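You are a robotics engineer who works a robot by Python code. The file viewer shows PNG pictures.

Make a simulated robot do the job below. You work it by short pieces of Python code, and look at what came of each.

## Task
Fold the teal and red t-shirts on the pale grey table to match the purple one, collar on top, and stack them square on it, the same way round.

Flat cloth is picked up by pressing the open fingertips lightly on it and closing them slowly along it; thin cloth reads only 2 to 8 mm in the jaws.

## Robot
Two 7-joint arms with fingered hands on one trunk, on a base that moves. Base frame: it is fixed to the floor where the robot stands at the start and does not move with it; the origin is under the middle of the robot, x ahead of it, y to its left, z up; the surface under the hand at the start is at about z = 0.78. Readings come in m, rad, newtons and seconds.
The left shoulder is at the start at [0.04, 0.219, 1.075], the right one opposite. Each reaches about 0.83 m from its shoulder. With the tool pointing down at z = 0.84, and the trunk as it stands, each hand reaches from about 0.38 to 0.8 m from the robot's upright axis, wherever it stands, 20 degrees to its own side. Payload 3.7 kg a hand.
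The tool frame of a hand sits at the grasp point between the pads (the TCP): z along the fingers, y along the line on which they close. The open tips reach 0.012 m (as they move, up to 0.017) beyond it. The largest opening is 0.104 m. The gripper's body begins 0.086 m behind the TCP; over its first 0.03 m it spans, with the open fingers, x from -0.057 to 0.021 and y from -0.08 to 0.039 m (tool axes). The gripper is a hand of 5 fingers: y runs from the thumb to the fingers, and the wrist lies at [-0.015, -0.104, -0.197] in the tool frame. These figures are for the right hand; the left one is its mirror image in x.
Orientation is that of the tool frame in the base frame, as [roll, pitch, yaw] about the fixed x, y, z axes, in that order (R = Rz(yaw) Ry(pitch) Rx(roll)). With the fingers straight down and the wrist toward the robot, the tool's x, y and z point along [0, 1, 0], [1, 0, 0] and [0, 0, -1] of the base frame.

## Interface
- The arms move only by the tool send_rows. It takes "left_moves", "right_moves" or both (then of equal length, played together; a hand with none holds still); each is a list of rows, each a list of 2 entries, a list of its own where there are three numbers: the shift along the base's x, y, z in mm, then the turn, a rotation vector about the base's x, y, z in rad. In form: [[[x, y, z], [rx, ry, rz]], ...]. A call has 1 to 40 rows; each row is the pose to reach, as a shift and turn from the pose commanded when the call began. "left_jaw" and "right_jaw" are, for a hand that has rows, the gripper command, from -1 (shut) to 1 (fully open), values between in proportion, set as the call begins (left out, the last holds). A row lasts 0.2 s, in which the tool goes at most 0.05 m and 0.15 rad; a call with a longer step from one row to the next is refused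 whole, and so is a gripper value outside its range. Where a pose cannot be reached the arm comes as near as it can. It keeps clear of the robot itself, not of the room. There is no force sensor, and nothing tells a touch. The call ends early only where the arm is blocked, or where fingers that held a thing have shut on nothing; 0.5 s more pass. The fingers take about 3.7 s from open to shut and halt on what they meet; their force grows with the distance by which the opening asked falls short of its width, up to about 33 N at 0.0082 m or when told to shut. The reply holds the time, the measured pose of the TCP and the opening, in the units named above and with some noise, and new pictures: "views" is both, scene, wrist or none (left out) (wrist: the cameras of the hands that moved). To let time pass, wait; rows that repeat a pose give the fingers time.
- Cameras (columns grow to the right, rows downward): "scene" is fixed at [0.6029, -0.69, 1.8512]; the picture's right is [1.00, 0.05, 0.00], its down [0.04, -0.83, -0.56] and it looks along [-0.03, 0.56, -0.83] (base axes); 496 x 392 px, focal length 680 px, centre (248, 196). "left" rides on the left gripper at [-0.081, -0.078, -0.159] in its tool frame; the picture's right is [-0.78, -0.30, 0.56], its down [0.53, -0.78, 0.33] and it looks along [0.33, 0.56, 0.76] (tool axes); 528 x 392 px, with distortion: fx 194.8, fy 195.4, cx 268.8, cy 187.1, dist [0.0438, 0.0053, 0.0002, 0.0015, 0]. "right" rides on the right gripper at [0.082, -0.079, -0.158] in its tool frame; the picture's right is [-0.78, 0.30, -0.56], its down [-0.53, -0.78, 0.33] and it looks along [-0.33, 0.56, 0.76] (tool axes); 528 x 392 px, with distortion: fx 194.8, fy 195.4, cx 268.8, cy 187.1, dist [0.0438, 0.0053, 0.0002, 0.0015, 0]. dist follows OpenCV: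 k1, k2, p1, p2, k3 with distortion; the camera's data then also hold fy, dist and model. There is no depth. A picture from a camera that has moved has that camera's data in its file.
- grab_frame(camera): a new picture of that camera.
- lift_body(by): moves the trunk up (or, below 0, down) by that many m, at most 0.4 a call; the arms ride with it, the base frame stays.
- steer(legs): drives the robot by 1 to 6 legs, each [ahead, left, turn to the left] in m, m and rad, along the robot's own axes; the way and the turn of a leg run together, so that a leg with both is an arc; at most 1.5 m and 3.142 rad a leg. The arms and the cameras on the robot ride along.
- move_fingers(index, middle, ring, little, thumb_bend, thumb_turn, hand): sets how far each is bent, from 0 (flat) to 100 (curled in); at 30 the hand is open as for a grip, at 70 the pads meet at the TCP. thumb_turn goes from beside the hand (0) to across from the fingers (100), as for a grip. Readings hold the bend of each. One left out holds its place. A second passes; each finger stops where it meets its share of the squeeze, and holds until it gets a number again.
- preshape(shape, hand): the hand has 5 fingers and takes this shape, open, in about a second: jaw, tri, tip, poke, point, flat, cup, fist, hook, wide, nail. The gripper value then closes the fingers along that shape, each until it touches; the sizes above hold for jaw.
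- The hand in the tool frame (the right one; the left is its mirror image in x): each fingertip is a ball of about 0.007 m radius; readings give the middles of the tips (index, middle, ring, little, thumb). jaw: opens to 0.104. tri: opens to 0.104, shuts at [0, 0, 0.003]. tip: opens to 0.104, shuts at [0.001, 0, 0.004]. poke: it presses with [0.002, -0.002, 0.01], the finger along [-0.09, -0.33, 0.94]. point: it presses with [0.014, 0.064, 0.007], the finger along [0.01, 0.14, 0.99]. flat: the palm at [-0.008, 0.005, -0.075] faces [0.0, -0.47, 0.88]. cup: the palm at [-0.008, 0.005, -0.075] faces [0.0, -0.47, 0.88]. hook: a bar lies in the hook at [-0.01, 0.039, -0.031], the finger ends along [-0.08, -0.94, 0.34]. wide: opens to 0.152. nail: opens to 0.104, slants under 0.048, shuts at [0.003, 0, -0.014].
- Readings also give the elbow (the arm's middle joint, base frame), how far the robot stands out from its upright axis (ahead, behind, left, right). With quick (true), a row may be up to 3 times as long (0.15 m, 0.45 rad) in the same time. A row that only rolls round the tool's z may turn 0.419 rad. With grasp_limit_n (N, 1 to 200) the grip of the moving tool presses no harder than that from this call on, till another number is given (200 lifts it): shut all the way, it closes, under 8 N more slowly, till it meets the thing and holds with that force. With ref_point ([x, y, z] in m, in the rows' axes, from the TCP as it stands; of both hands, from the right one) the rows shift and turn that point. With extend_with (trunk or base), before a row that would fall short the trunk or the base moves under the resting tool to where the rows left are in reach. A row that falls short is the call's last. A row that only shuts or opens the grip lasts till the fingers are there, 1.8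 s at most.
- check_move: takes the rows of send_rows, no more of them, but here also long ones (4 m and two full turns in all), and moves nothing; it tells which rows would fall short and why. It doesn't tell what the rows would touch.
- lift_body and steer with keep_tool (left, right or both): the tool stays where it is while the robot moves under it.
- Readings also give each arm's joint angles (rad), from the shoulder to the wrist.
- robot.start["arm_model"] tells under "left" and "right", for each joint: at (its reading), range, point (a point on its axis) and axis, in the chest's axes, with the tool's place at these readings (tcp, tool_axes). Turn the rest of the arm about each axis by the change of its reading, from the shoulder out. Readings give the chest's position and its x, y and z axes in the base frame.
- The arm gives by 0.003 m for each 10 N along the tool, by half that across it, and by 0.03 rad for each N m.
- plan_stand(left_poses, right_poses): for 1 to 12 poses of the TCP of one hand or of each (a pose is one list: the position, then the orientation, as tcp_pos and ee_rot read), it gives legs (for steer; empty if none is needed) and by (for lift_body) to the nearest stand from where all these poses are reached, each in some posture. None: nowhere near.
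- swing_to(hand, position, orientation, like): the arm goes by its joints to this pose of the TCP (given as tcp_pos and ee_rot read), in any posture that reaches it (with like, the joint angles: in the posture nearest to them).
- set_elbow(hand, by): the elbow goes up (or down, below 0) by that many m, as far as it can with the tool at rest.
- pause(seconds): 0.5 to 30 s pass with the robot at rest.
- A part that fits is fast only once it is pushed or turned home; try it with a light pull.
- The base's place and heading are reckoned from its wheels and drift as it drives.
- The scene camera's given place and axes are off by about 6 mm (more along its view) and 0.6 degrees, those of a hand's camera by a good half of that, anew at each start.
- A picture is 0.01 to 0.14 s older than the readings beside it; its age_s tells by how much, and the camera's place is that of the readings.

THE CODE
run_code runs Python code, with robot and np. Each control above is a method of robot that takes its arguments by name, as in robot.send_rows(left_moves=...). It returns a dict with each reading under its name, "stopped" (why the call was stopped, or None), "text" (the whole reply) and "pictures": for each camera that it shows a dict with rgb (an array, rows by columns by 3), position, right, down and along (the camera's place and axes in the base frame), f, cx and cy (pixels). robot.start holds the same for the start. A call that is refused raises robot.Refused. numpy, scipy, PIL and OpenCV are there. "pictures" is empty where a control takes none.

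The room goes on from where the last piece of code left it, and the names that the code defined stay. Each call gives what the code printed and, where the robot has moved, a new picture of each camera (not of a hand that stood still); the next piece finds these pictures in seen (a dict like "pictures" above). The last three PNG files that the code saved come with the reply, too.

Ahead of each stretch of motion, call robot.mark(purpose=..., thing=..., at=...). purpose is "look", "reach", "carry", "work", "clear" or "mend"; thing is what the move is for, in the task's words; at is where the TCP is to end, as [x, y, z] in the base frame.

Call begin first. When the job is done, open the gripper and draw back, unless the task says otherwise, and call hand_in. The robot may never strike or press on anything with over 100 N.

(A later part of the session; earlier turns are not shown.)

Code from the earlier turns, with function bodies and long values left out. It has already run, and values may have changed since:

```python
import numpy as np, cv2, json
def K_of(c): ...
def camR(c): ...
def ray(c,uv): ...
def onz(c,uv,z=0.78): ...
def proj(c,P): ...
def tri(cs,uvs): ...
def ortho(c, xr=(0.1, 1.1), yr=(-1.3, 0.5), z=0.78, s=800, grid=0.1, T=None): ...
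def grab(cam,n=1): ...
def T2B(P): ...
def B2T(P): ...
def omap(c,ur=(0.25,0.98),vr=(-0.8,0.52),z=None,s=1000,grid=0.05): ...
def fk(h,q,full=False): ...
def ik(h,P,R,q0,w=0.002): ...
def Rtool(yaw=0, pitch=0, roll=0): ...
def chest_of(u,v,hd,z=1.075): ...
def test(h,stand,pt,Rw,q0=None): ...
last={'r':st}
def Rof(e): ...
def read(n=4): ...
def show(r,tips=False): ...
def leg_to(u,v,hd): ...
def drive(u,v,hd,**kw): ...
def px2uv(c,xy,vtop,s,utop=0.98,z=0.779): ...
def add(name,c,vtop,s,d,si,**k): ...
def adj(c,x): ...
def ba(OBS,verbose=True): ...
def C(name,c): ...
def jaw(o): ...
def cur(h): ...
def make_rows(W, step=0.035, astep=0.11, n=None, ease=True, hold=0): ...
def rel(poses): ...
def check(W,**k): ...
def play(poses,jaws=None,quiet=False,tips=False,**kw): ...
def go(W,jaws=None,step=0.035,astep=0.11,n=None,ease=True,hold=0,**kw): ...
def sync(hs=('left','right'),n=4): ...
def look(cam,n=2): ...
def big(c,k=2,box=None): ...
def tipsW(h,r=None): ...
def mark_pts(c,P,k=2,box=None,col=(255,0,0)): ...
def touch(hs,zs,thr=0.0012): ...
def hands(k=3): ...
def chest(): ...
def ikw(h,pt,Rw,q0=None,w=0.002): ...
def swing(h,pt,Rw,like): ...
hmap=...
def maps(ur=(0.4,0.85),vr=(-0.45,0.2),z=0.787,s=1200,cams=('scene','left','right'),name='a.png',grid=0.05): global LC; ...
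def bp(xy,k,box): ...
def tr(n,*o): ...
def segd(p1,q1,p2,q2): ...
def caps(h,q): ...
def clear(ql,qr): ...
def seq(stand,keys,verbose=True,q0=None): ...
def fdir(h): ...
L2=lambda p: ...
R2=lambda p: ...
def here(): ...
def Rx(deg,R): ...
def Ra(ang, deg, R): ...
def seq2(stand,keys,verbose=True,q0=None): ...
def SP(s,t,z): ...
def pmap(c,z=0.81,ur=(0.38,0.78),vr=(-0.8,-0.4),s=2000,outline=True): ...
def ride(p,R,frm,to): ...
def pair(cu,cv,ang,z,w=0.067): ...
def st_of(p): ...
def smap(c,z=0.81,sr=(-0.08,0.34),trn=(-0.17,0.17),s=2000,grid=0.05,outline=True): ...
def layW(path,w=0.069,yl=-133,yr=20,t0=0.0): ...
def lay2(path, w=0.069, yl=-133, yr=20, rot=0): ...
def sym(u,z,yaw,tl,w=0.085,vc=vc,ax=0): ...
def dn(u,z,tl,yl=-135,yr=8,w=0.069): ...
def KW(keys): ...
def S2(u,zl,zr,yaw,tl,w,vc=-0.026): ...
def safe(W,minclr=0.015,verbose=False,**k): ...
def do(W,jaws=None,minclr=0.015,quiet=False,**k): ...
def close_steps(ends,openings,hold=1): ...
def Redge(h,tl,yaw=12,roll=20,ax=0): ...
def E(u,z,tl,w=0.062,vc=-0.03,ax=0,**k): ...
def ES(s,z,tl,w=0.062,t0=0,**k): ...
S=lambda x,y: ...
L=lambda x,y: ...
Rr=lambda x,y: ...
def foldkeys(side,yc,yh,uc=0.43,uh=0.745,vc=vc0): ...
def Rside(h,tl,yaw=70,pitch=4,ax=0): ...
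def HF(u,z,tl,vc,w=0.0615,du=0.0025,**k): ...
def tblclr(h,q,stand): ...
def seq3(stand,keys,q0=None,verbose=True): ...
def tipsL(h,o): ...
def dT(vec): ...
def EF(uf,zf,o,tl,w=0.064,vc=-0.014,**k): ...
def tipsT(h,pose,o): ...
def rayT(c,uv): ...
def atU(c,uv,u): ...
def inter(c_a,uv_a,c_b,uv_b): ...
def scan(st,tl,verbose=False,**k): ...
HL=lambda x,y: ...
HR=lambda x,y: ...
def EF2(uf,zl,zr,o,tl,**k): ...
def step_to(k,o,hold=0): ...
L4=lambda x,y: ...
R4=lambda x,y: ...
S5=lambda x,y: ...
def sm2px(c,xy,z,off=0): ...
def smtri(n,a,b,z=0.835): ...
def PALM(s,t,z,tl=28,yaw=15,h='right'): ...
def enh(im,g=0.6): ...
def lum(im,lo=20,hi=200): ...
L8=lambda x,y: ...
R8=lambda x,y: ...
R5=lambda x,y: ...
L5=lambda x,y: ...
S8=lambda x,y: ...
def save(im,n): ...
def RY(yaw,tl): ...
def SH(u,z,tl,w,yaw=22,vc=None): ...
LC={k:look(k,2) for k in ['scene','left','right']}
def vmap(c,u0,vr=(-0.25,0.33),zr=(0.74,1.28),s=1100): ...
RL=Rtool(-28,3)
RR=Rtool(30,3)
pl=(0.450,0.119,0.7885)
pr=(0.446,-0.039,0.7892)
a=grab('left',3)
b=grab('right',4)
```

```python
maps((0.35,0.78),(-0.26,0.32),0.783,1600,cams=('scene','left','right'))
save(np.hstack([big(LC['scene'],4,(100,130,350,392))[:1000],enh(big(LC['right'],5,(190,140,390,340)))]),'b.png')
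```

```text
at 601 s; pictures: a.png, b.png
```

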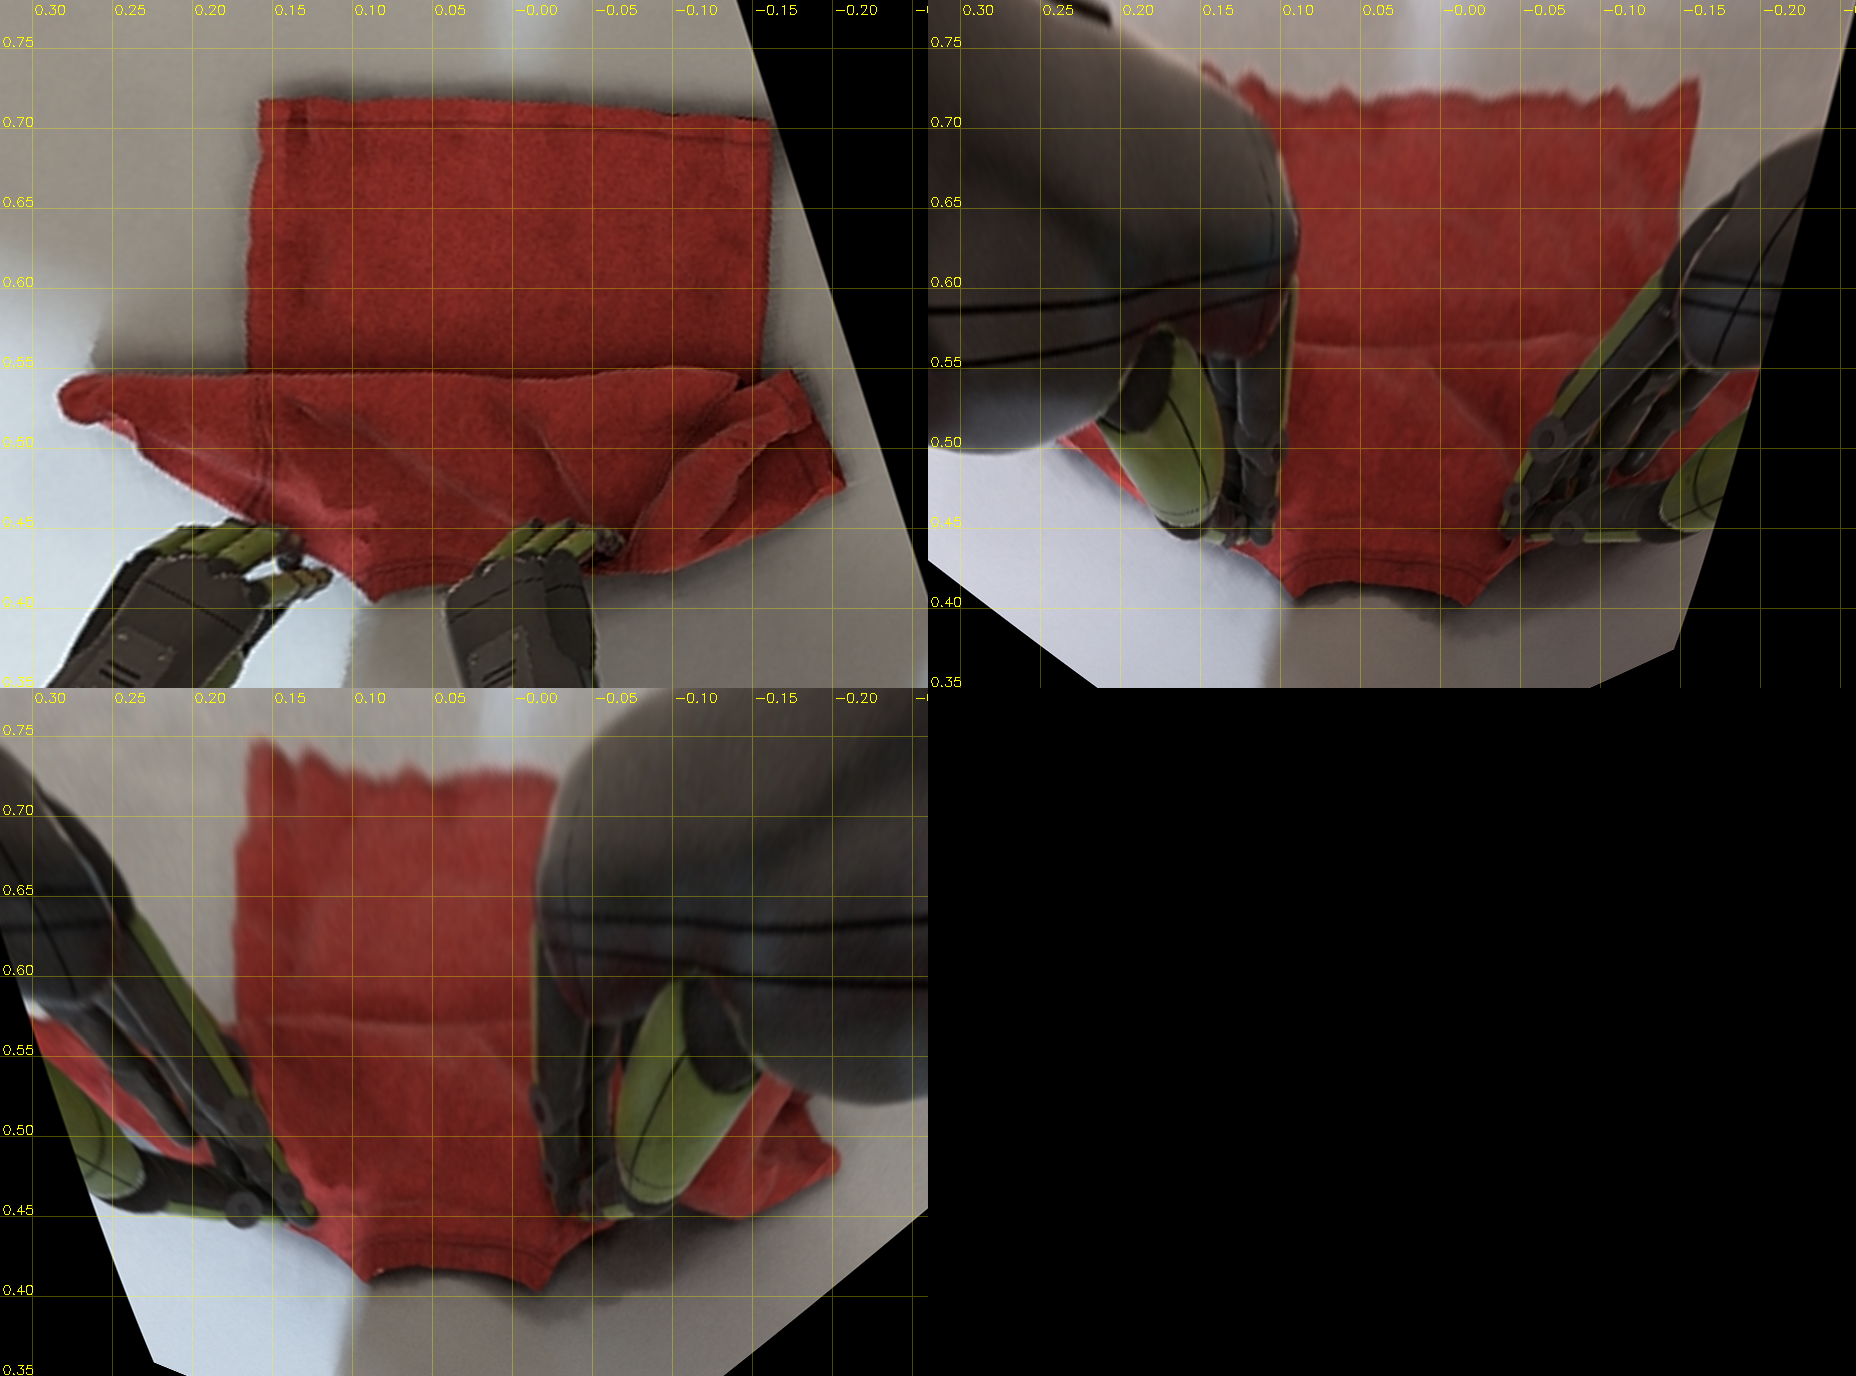

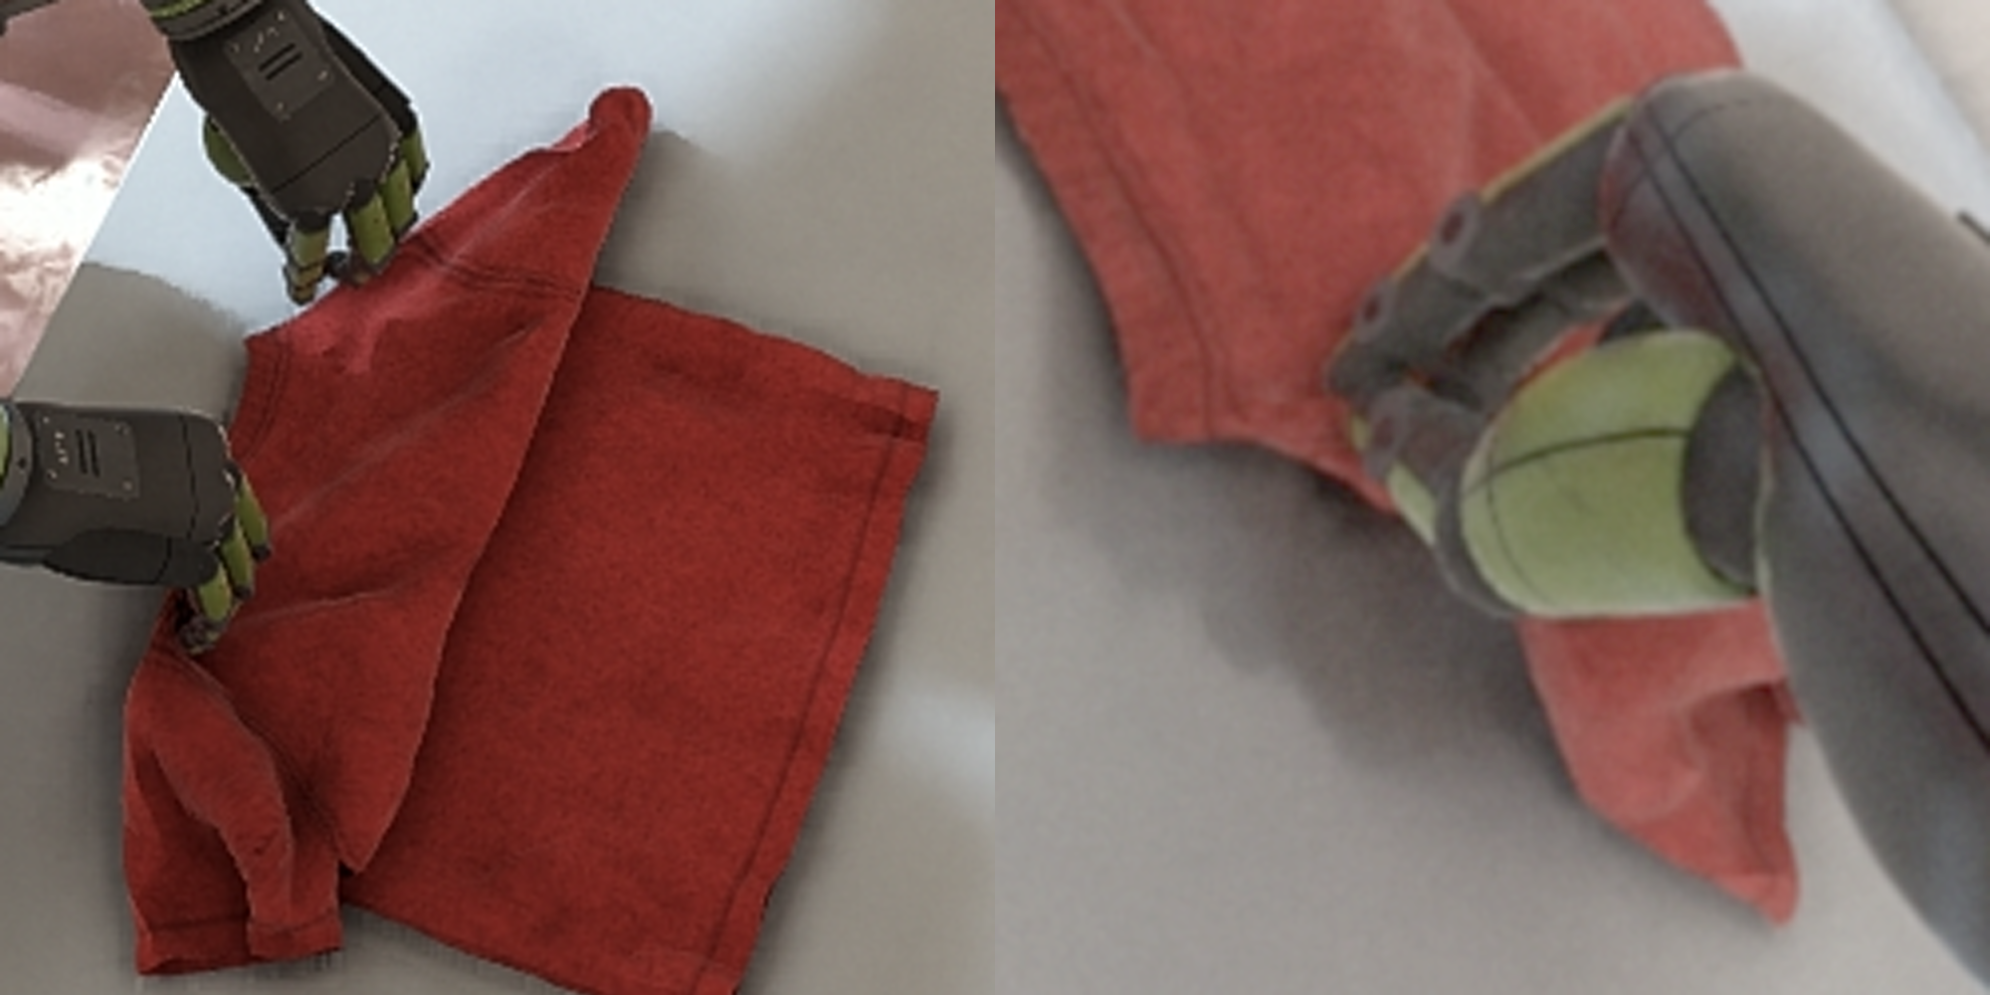

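```python
RL=Rtool(-28,4)
go({'left':[((0.440,0.124,0.812),RL)]},jaws={'left':0.044},n=1,hold=3,quiet=True)
do({'left':[((0.442,0.124,0.789),RL)]},step=0.012)
print(B2T(tipsW('left')).round(3))
RL=Rtool(-28,2)
close_steps({'left':((0.442,0.117,0.7882),RL)},[0.034,0.024,0.013,0.0])
print(B2T(tipsW('left')).round(3))
do({'left':[((0.430,0.116,0.815),RL)]},step=0.012)
print(B2T(tipsW('left')).round(3))
a=grab('left',3);b=grab('right',4)
save(np.hstack([big(a,3,(130,20,430,330)),big(b,3,(100,20,400,330))]),'hands.png')
```

```text
3 rows clr 54 cam-cam (now 55) ikerr 0 | every row is in reach 
t 603.2 stopped None
  left T [0.4418 0.1235 0.7916] err mm [-0.2 -0.5  2.6] rot err [-0.     0.004 -0.004] open 0.0432 q [ 1.18  0.82 -1.52  2.28  0.6  -1.19  1.09]
  right T [ 0.428  -0.0419  0.8143] err mm [ 0.   0.1 -0.7] rot err [ 0.004 -0.004  0.001] open 0.0003 q [ 1.48  0.85 -1.76  2.35  0.68 -1.1   1.21]
  base T [0.044 0.043] 0.1 chest z 1.0758
[[0.464 0.103 0.79 ]
 [0.472 0.12  0.789]
 [0.481 0.133 0.794]
 [0.49  0.147 0.805]
 [0.416 0.138 0.787]]
0 604.0 {'left': (0.0271, np.float64(-0.7))} None
1 604.9 {'left': (0.0234, np.float64(2.6))} None
2 605.7 {'left': (0.0129, np.float64(0.5))} None
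3 606.7 {'left': (0.0046, np.float64(1.6))} None
[[0.448 0.108 0.786]
 [0.455 0.122 0.787]
 [0.459 0.137 0.79 ]
 [0.468 0.152 0.802]
 [0.439 0.119 0.79 ]]
4 rows clr 43 cam-cam (now 49) ikerr 0 | every row is in reach 
t 608.0 stopped None
  left T [0.4299 0.116  0.8151] err mm [-0.1  0.   0.1] rot err [-0.001 -0.001 -0.001] open 0.0007 q [ 1.25  0.79 -1.5   2.33  0.69 -1.27  1.12]
  right T [ 0.4287 -0.0425  0.8139] err mm [ 0.7 -0.5 -1.1] rot err [ 0.004 -0.004  0.001] open 0.0003 q [ 1.48  0.85 -1.77  2.35  0.68 -1.1   1.21]
  base T [0.044 0.043] 0.1 chest z 1.0769
[[0.436 0.105 0.81 ]
 [0.441 0.122 0.812]
 [0.445 0.139 0.814]
 [0.454 0.152 0.827]
 [0.428 0.115 0.815]]
at 608 s; pictures: scene, hands.png
```

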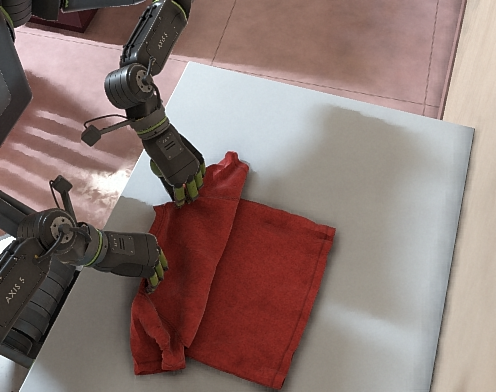

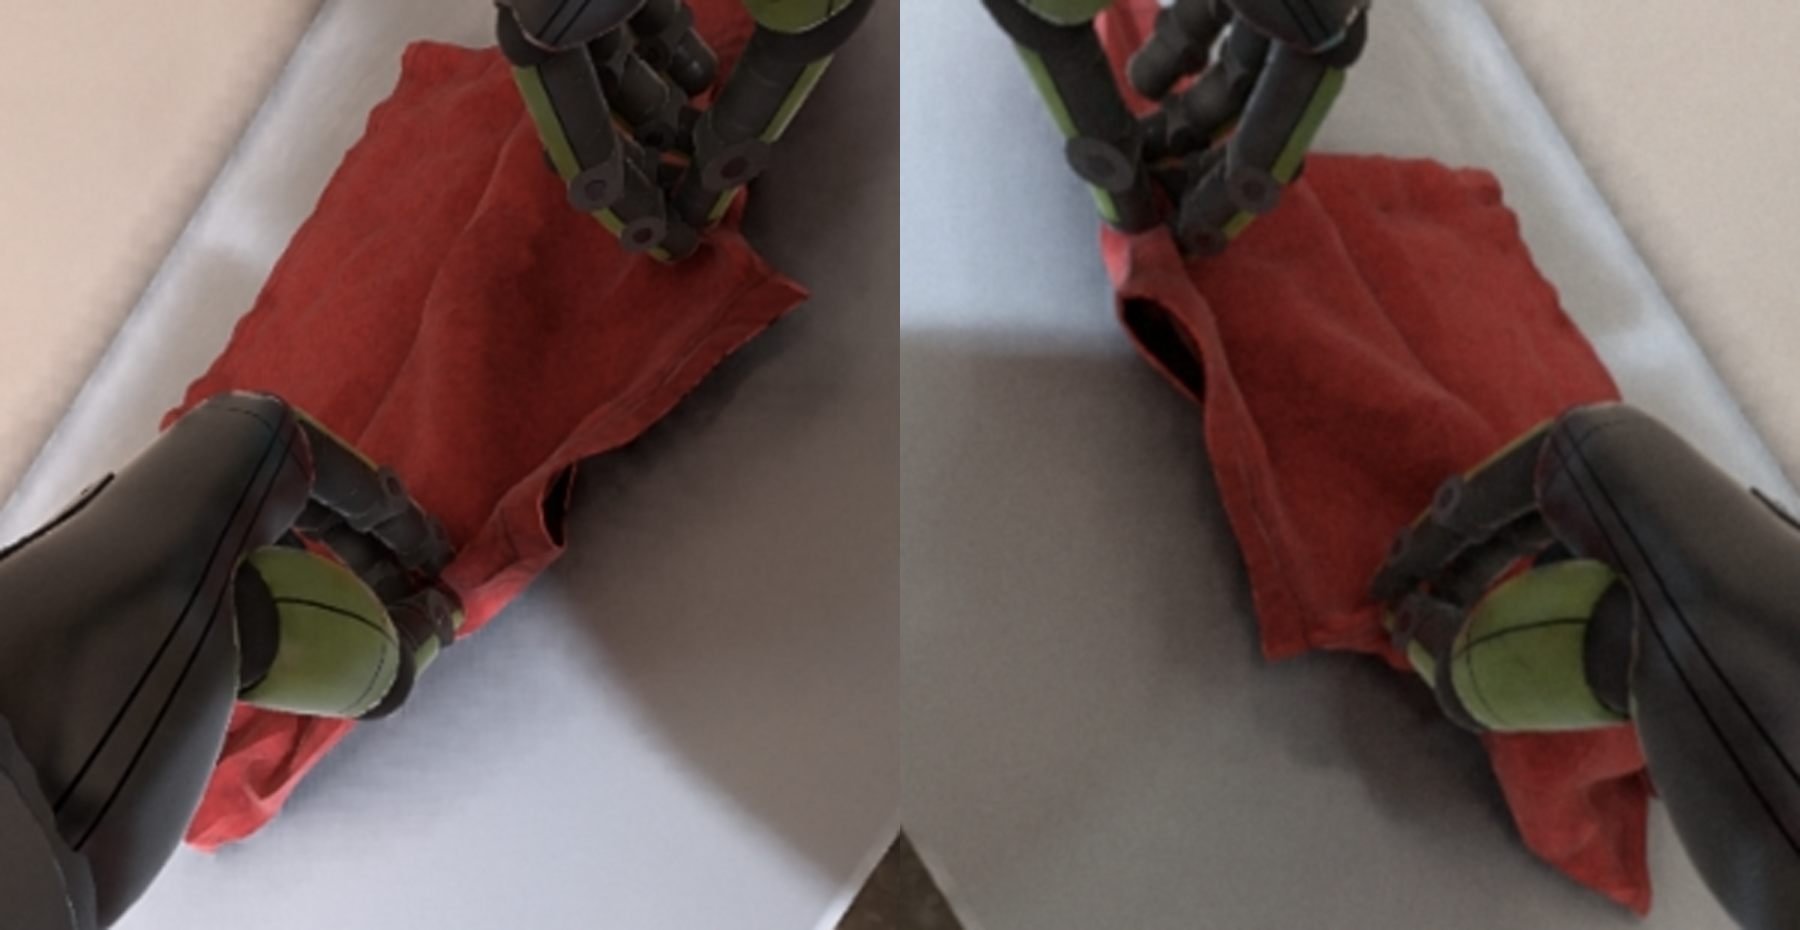

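```python
robot.mark(purpose='work',thing='red t-shirt',at=T2B((0.31,0.09,0.80)).tolist())
do(KW([[((0.427,0.117,0.845),RL),((0.425,-0.045,0.845),RR)]]),step=0.015)
drive(-0.04,0.025,0)
maps((0.25,0.78),(-0.30,0.34),0.783,1400,cams=('scene','left','right'))
```

```text
3 rows clr 44 cam-cam (now 44) ikerr 0 | every row is in reach 
t 609.3 stopped None
  left T [0.4271 0.1167 0.8447] err mm [ 0.1 -0.3 -0.3] rot err [-0.001 -0.001 -0.001] open 0.0007 q [ 1.31  0.79 -1.45  2.36  0.79 -1.32  1.11]
  right T [ 0.4258 -0.0442  0.8446] err mm [ 0.8  0.8 -0.4] rot err [ 0.004 -0.004  0.001] open 0.0003 q [ 1.54  0.87 -1.72  2.39  0.79 -1.13  1.18]
  base T [0.044 0.043] 0.1 chest z 1.0769
t 611.1 stopped None
  left T [0.3427 0.0987 0.8446] err mm [0. 0. 0.] rot err [0. 0. 0.] open 0.0007 q [ 1.31  0.79 -1.45  2.36  0.79 -1.32  1.11]
  right T [ 0.3413 -0.0632  0.8445] err mm [0. 0. 0.] rot err [0. 0. 0.] open 0.0003 q [ 1.54  0.87 -1.72  2.39  0.79 -1.13  1.18]
  base T [-0.044  0.025] -0.1 chest z 1.0769
at 611 s; pictures: scene, right, left, a.png
```

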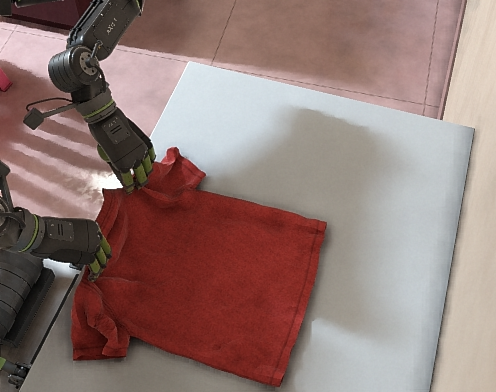

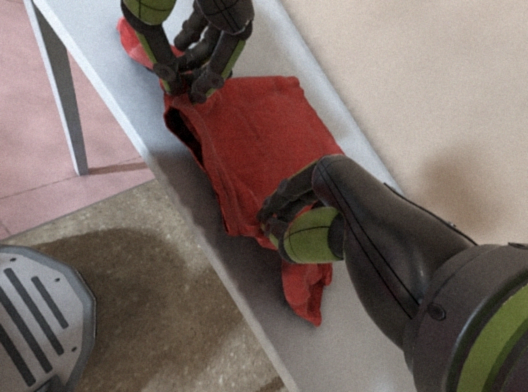

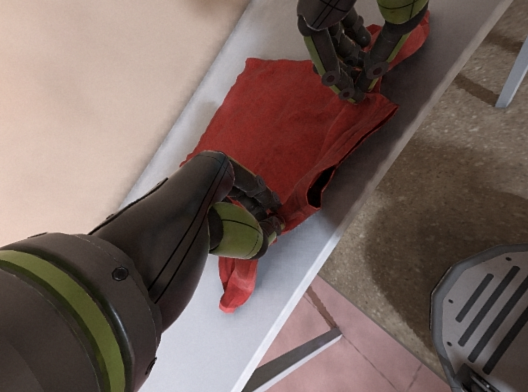

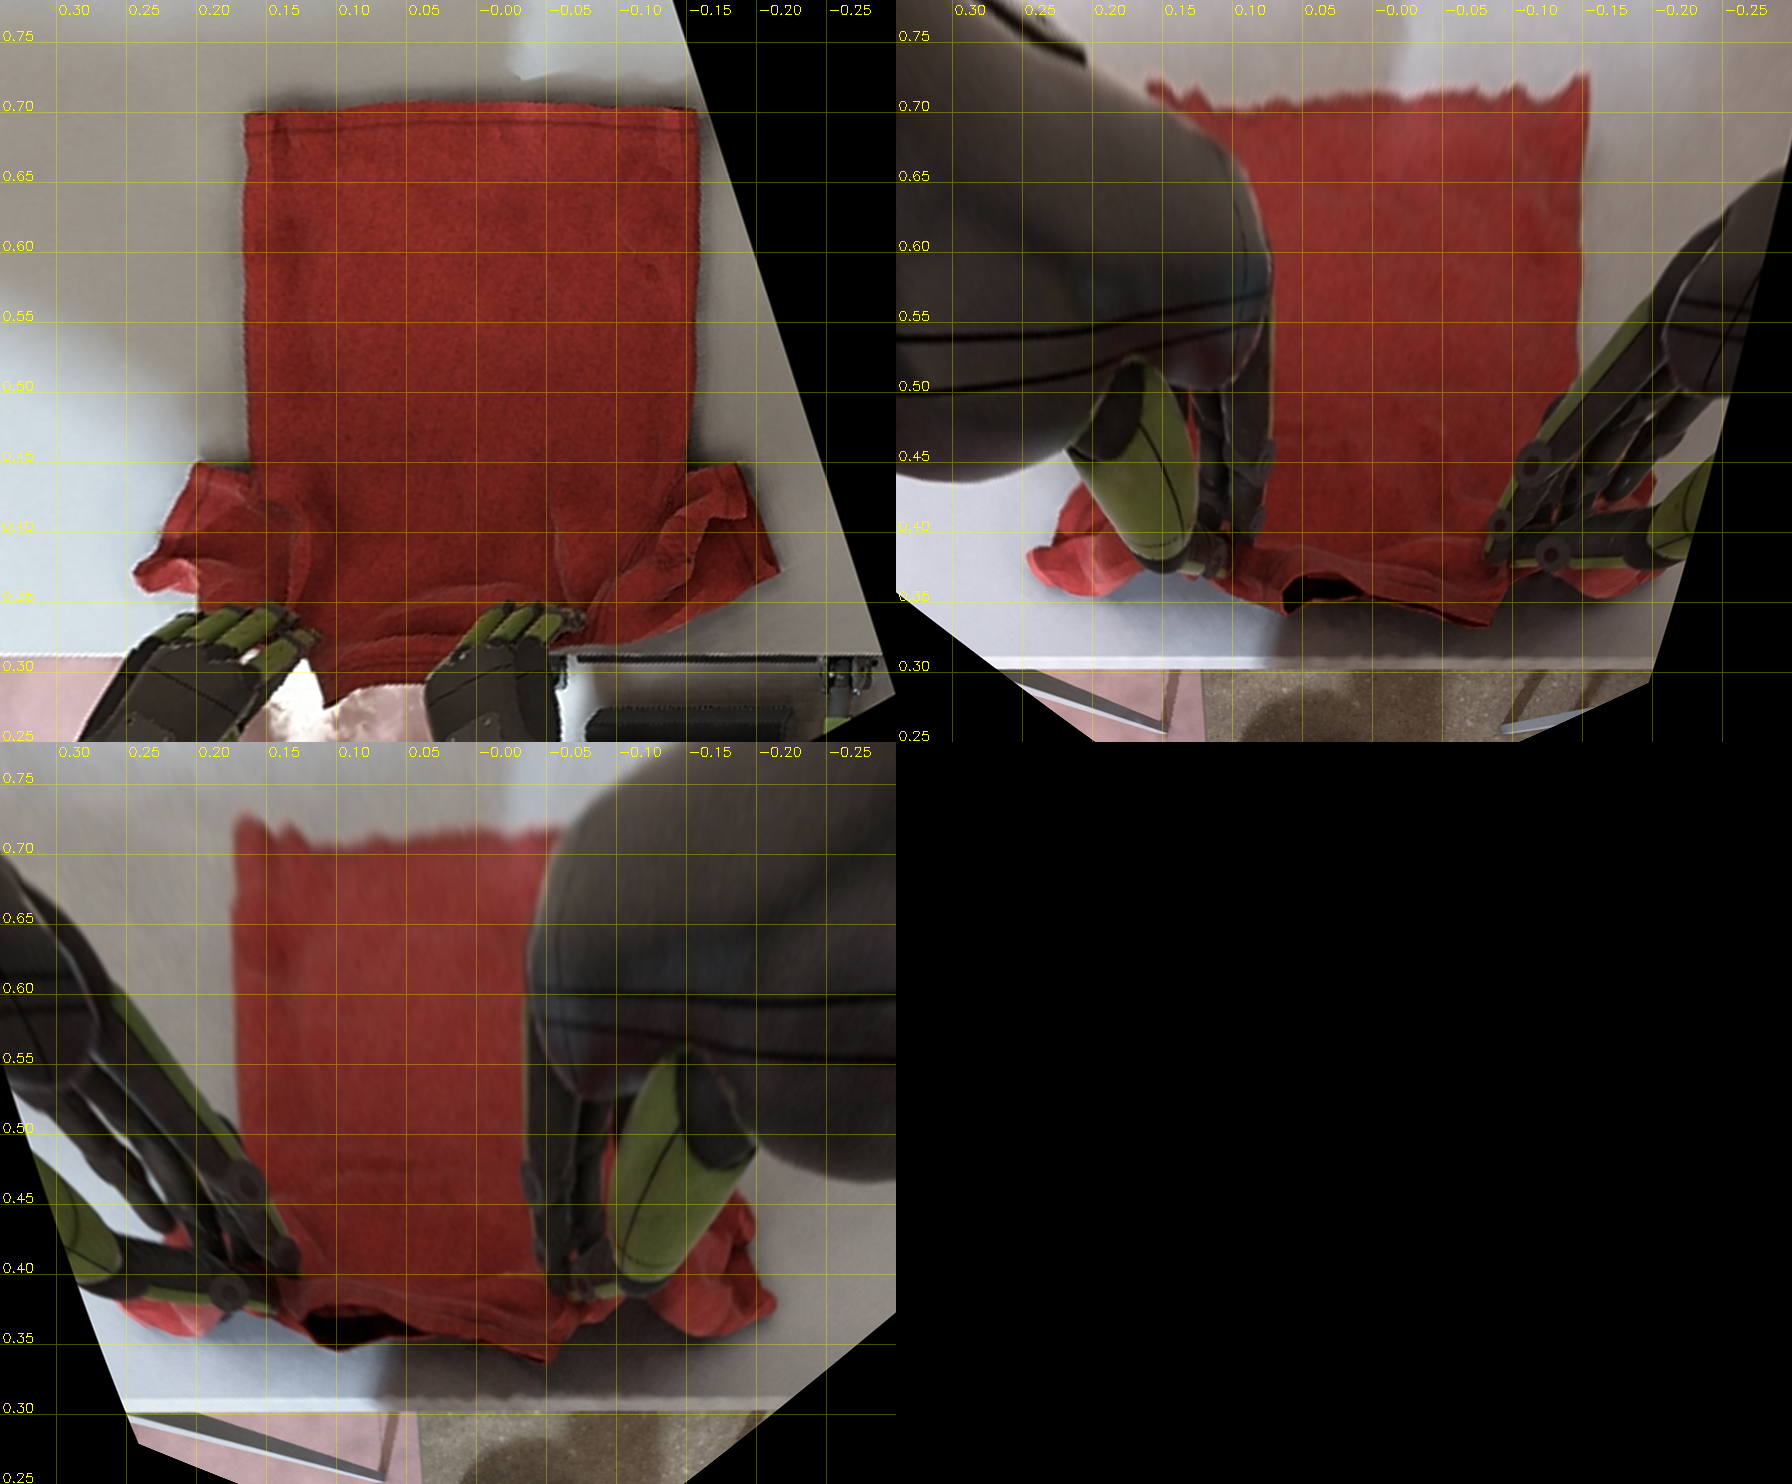

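```python
do(KW([[((0.334,0.096,0.82),RL),((0.333,-0.069,0.82),RR)],[((0.330,0.095,0.797),RL),((0.330,-0.071,0.797),RR)]]),step=0.015)
robot.mark(purpose='clear',thing='red t-shirt',at=T2B((0.335,0.12,0.87)).tolist())
step_to([((0.328,0.096,0.797),RL),((0.328,-0.072,0.797),RR)],0.016)
step_to([((0.326,0.097,0.800),RL),((0.326,-0.073,0.800),RR)],0.034,hold=1)
do(KW([[((0.326,0.10,0.83),RL),((0.326,-0.076,0.83),RR)],[((0.35,0.15,0.875),RL),((0.35,-0.13,0.875),RR)]]),step=0.025)
maps((0.25,0.78),(-0.30,0.34),0.783,1400,cams=('scene','left','right'))
save(big(LC['scene'],4,(30,110,350,392)),'b.png')
```

```text
5 rows clr 49 cam-cam (now 48) ikerr 0 | every row is in reach 
t 612.7 stopped None
  left T [0.3296 0.0942 0.7975] err mm [-0.4 -0.8  0.5] rot err [-0.    -0.001 -0.003] open 0.0007 q [ 1.18  0.78 -1.52  2.36  0.61 -1.3   1.15]
  right T [ 0.3295 -0.0713  0.7971] err mm [-0.5 -0.3  0.1] rot err [ 0.004 -0.004  0.001] open 0.0003 q [ 1.4   0.9  -1.77  2.39  0.59 -1.09  1.22]
  base T [-0.044  0.025] -0.1 chest z 1.0769
0.016 0.0168 0.0165 [[0.339, 0.794], [0.348, 0.794], [0.312, 0.793]] [[0.34, 0.794], [0.349, 0.793], [0.312, 0.793]] None
0.034 0.0323 0.0317 [[0.345, 0.797], [0.353, 0.797], [0.305, 0.796]] [[0.343, 0.795], [0.352, 0.798], [0.304, 0.796]] None
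6 rows clr 56 cam-cam (now 56) ikerr 0 | every row is in reach 
t 616.0 stopped None
  left T [0.3495 0.1495 0.875 ] err mm [-0.5 -0.5  0. ] rot err [-0.003 -0.001 -0.003] open 0.0327 q [ 1.36  0.99 -1.37  2.38  0.97 -1.24  0.95]
  right T [ 0.3495 -0.1307  0.8755] err mm [-0.5 -0.7  0.5] rot err [ 0.004 -0.004  0.   ] open 0.032 q [ 1.64  1.14 -1.69  2.39  1.02 -1.01  0.9 ]
  base T [-0.044  0.025] -0.1 chest z 1.0761
at 616 s; pictures: scene, right, left, a.png, b.png
```

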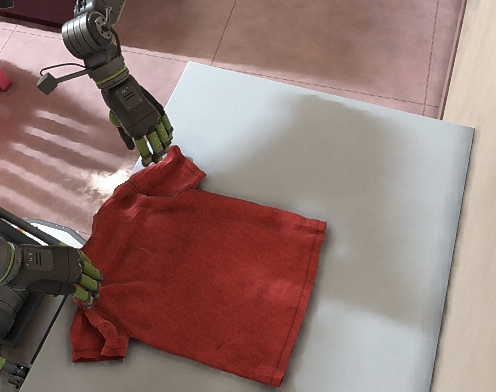

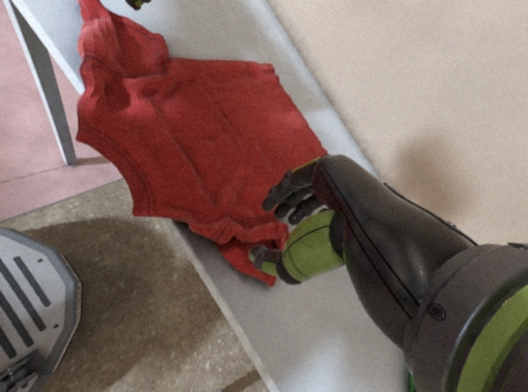

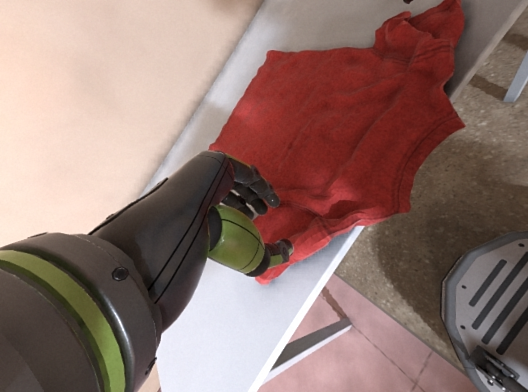

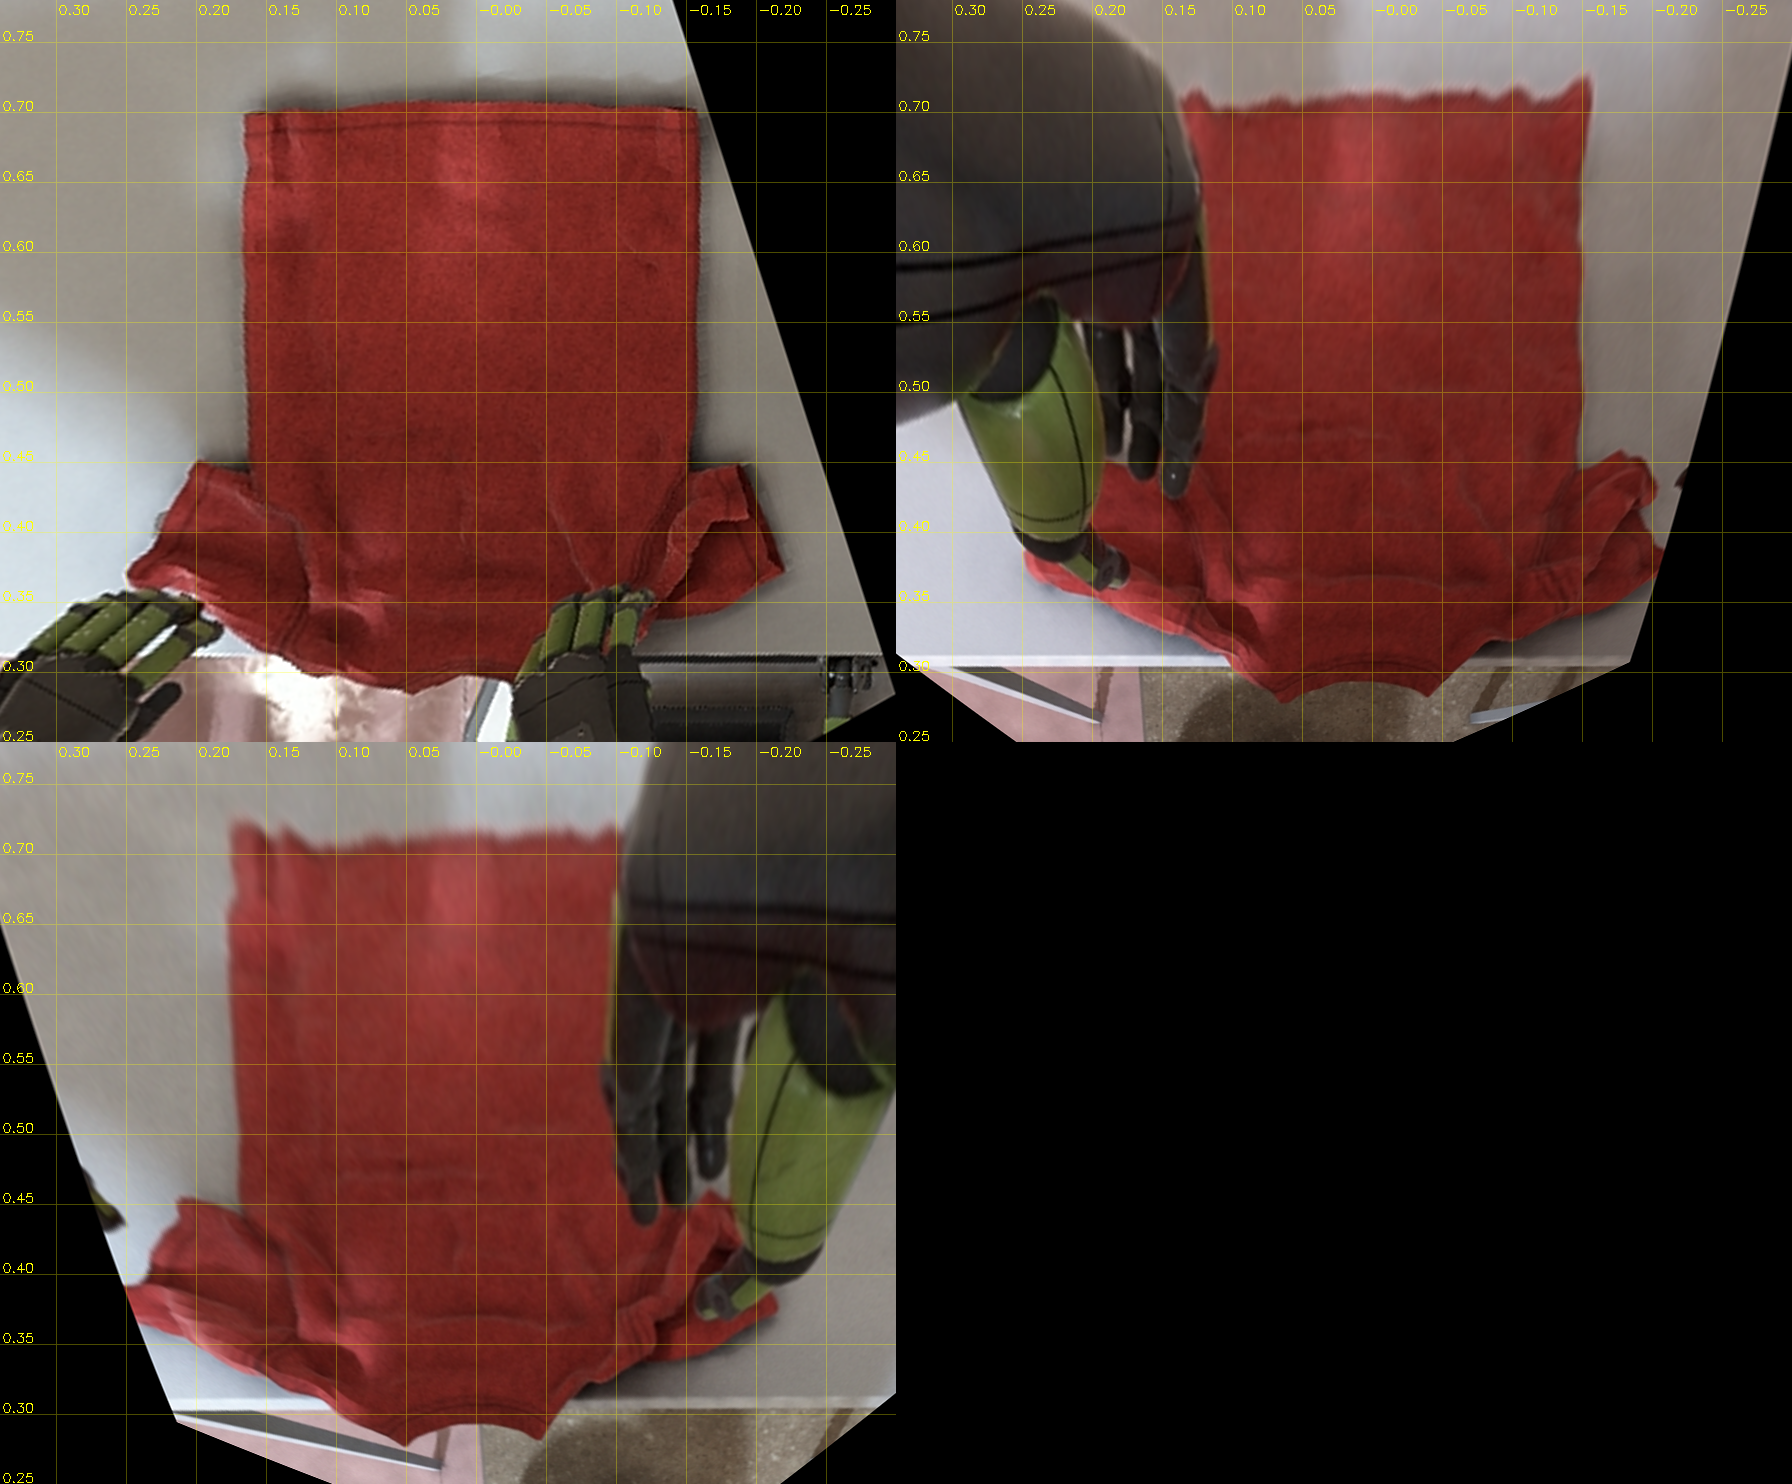

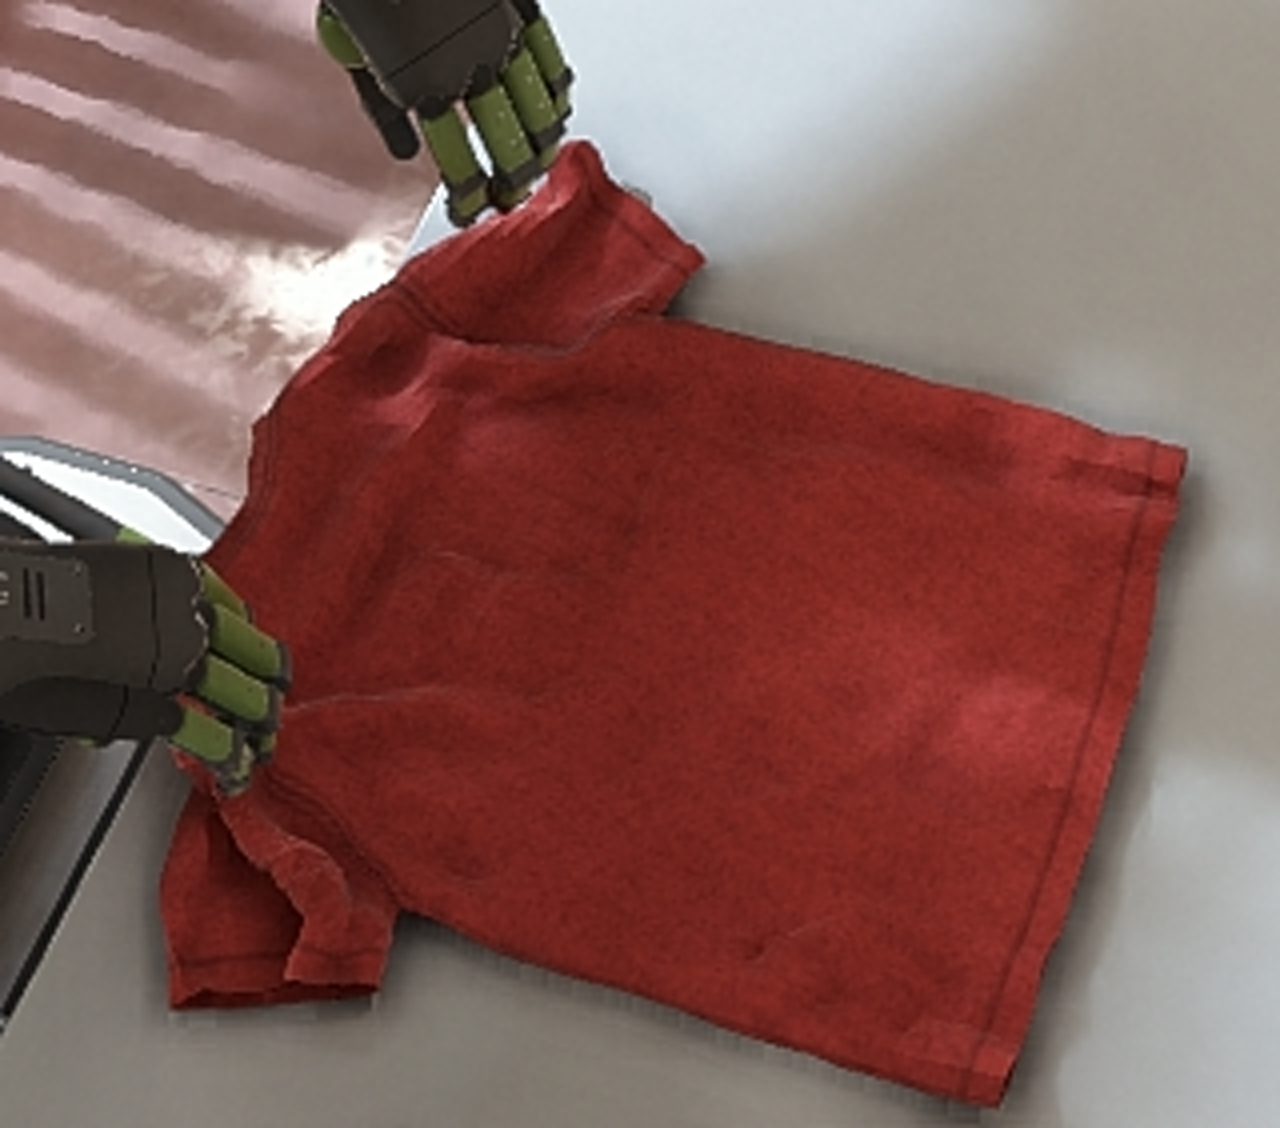

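```python
vC=0.009
def SF(side,cu=(0.358,0.203),hm=(0.675,0.149),ce=-0.025,he=0.04,y0=25,y1=110,yh=(60,60)):
    sg=1 if side=='left' else -1; out=[]
    for f,zc,zh in [(0,0.789,0.789),(0.12,0.845,0.815),(0.5,0.895,0.84),(0.85,0.85,0.822),(1,0.81,0.803)]:
        c=((cu[0],vC+sg*(cu[1]+f*(ce-cu[1])),zc),Rtool(-sg*(y0+f*(y1-y0)),2))
        h=((hm[0],vC+sg*(hm[1]+f*(he-hm[1])),zh),Rtool(sg*(yh[0]+f*(yh[1]-yh[0])),-2))
        out.append([c,h] if sg>0 else [h,c])
    return out
import itertools
res=[]
for u,v,hd in itertools.product([-0.04,0.0,0.04],[-0.05,0.02,0.09],[0,12,24]):
    r,q=seq3((u,v,hd,1.076),SF('left'),verbose=False); res.append((r,u,v,hd))
for x in sorted(res,key=lambda x:(x[0][0]>1,-x[0][1]))[:14]: print(x)
print(last['r']['text'][-900:])
```

```text
((1, 0.086, 0.056), -0.04, 0.09, 24)
((1, 0.085, 0.056), -0.04, 0.02, 24)
((0, 0.085, 0.056), 0.0, -0.05, 24)
((0, 0.085, 0.056), 0.0, 0.02, 24)
((0, 0.085, 0.056), 0.0, 0.09, 12)
((0, 0.085, 0.056), 0.0, 0.09, 24)
((0, 0.085, 0.056), 0.04, -0.05, 24)
((0, 0.085, 0.056), 0.04, 0.02, 12)
((0, 0.085, 0.056), 0.04, 0.02, 24)
((0, 0.085, 0.056), 0.04, 0.09, 12)
((0, 0.085, 0.056), 0.04, 0.09, 24)
((4, 0.085, 0.056), 0.0, 0.02, 12)
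((38, 0.085, 0.053), 0.04, -0.05, 0)
((3, 0.085, 0.056), 0.04, -0.05, 12)
.363, 0.986, -1.372, 2.381, 0.969, -1.244, 0.951]
left_elbow: [0.3049, 0.434, 1.041]
right_tcp_pos: [0.3038, -0.2167, 0.8755]
right_ee_rot: [3.084, -0.002, 1.833]
right_opening: 0.032
right_shape: jaw
right_bend: [56.0, 57.0, 57.0, 57.0, 57.0, 100.0]
right_fingertips: [[0.0065, 0.0239, 0.0059], [-0.0109, 0.0241, 0.0037], [-0.0279, 0.0241, 0.0007], [-0.0423, 0.0265, -0.0117], [0.0003, -0.025, 0.0024]]
right_joint angles: [1.642, 1.138, -1.691, 2.393, 1.019, -1.014, 0.901]
right_elbow: [0.019, -0.4949, 1.085]
left joints allow a turn about the tool's z of: [3.84, -1.92]
right joints allow a turn about the tool's z of: [1.92, -3.84]
trunk travel left (down, up): [-0.315, 0.157]
robot x, y, heading: [-0.0361, 0.0351, -0.263]
stands out: [0.46, 0.39, 0.54, 0.56]
chest position: [-0.0359, 0.0355, 1.0761]
chest axes: [[0.9662, -0.2577, -0.0009], [0.2577, 0.9662, 0.0003], [0.0008, -0.0005, 1.0]]
at 616 s; pictures: none, as the robot has not moved
```

```python
print(seq3((0.015,0.025,20,1.076),SF('left'))[0])
robot.mark(purpose='reach',thing='red t-shirt',at=T2B((0.358,0.212,0.79)).tolist())
drive(0.012,0.025,20)
RLc=Rtool(-25,4); RRh=Rtool(60,-2)
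do(KW([[((0.352,0.225,0.875),Rtool(-20,4)),((0.56,0.06,0.875),Rtool(56,0))],[((0.356,0.213,0.835),RLc),((0.672,0.157,0.83),RRh)]]),jaws={'left':0.044,'right':0.04})
hmap(0.785); save(np.hstack([enh(big(grab('left',3),3,(130,20,430,330))),enh(big(grab('right',3),3,(100,20,400,330)))]),'hands.png')
```

```text
[0.358 0.212 0.789] e [0, 0] clr 161 fing-cam tbl (0.056, 'lpalm') ql [ 1.2  0.8 -1.5  2.2  0.8 -1.   0.8] qr [ 1.4  0.3 -1.4  0.9  1.5 -0.9 -0.2]
[0.358 0.185 0.845] e [0, 0] clr 141 fing-cam tbl (0.082, 'rpalm') ql [ 1.3  0.7 -1.5  2.2  1.  -1.1  0.6] qr [ 1.4  0.4 -1.4  0.9  1.5 -0.9 -0.2]
[0.358 0.098 0.895] e [0, 0] clr 122 fing-cam tbl (0.107, 'rpalm') ql [ 1.4  0.5 -1.3  2.   1.5 -1.1  0. ] qr [ 1.4  0.5 -1.4  1.1  1.5 -1.  -0.2]
[0.358 0.018 0.85 ] e [0, 0] clr 109 palm-cam tbl (0.089, 'rpalm') ql [ 1.3  0.2 -1.4  1.7  1.7 -1.2 -0.6] qr [ 1.4  0.6 -1.4  1.1  1.5 -1.  -0.2]
[ 0.358 -0.016  0.81 ] e [0, 0] clr 85 fore-cam tbl (0.07, 'rpalm') ql [ 1.2  0.  -1.4  1.5  1.7 -1.2 -0.9] qr [ 1.3  0.7 -1.4  1.2  1.6 -0.9 -0.3]
(0, 0.085, 0.056)
t 617.9 stopped None
  left T [0.3377 0.2794 0.8748] err mm [0. 0. 0.] rot err [0. 0. 0.] open 0.0327 q [ 1.36  0.99 -1.37  2.38  0.97 -1.25  0.95]
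  right T [0.4347 0.0165 0.8753] err mm [0. 0. 0.] rot err [0. 0. 0.] open 0.032 q [ 1.64  1.13 -1.69  2.39  1.02 -1.02  0.9 ]
  base T [0.012 0.027] 20.5 chest z 1.0761
11 rows clr 157 fing-cam (now 165) ikerr 0 | every row is in reach 
t 620.5 stopped None
  left T [0.3558 0.2131 0.8351] err mm [-0.2  0.1  0.1] rot err [-0.001 -0.002  0.002] open 0.0419 q [ 1.27  0.82 -1.45  2.3   0.88 -1.08  0.77]
  right T [0.6715 0.1579 0.83  ] err mm [-0.5  0.9  0. ] rot err [0.003 0.004 0.002] open 0.0373 q [ 1.5   0.38 -1.59  0.95  1.64 -0.89 -0.17]
  base T [0.012 0.027] 20.5 chest z 1.0764
at 620 s; pictures: scene, right, left, hmap.png, hands.png
```

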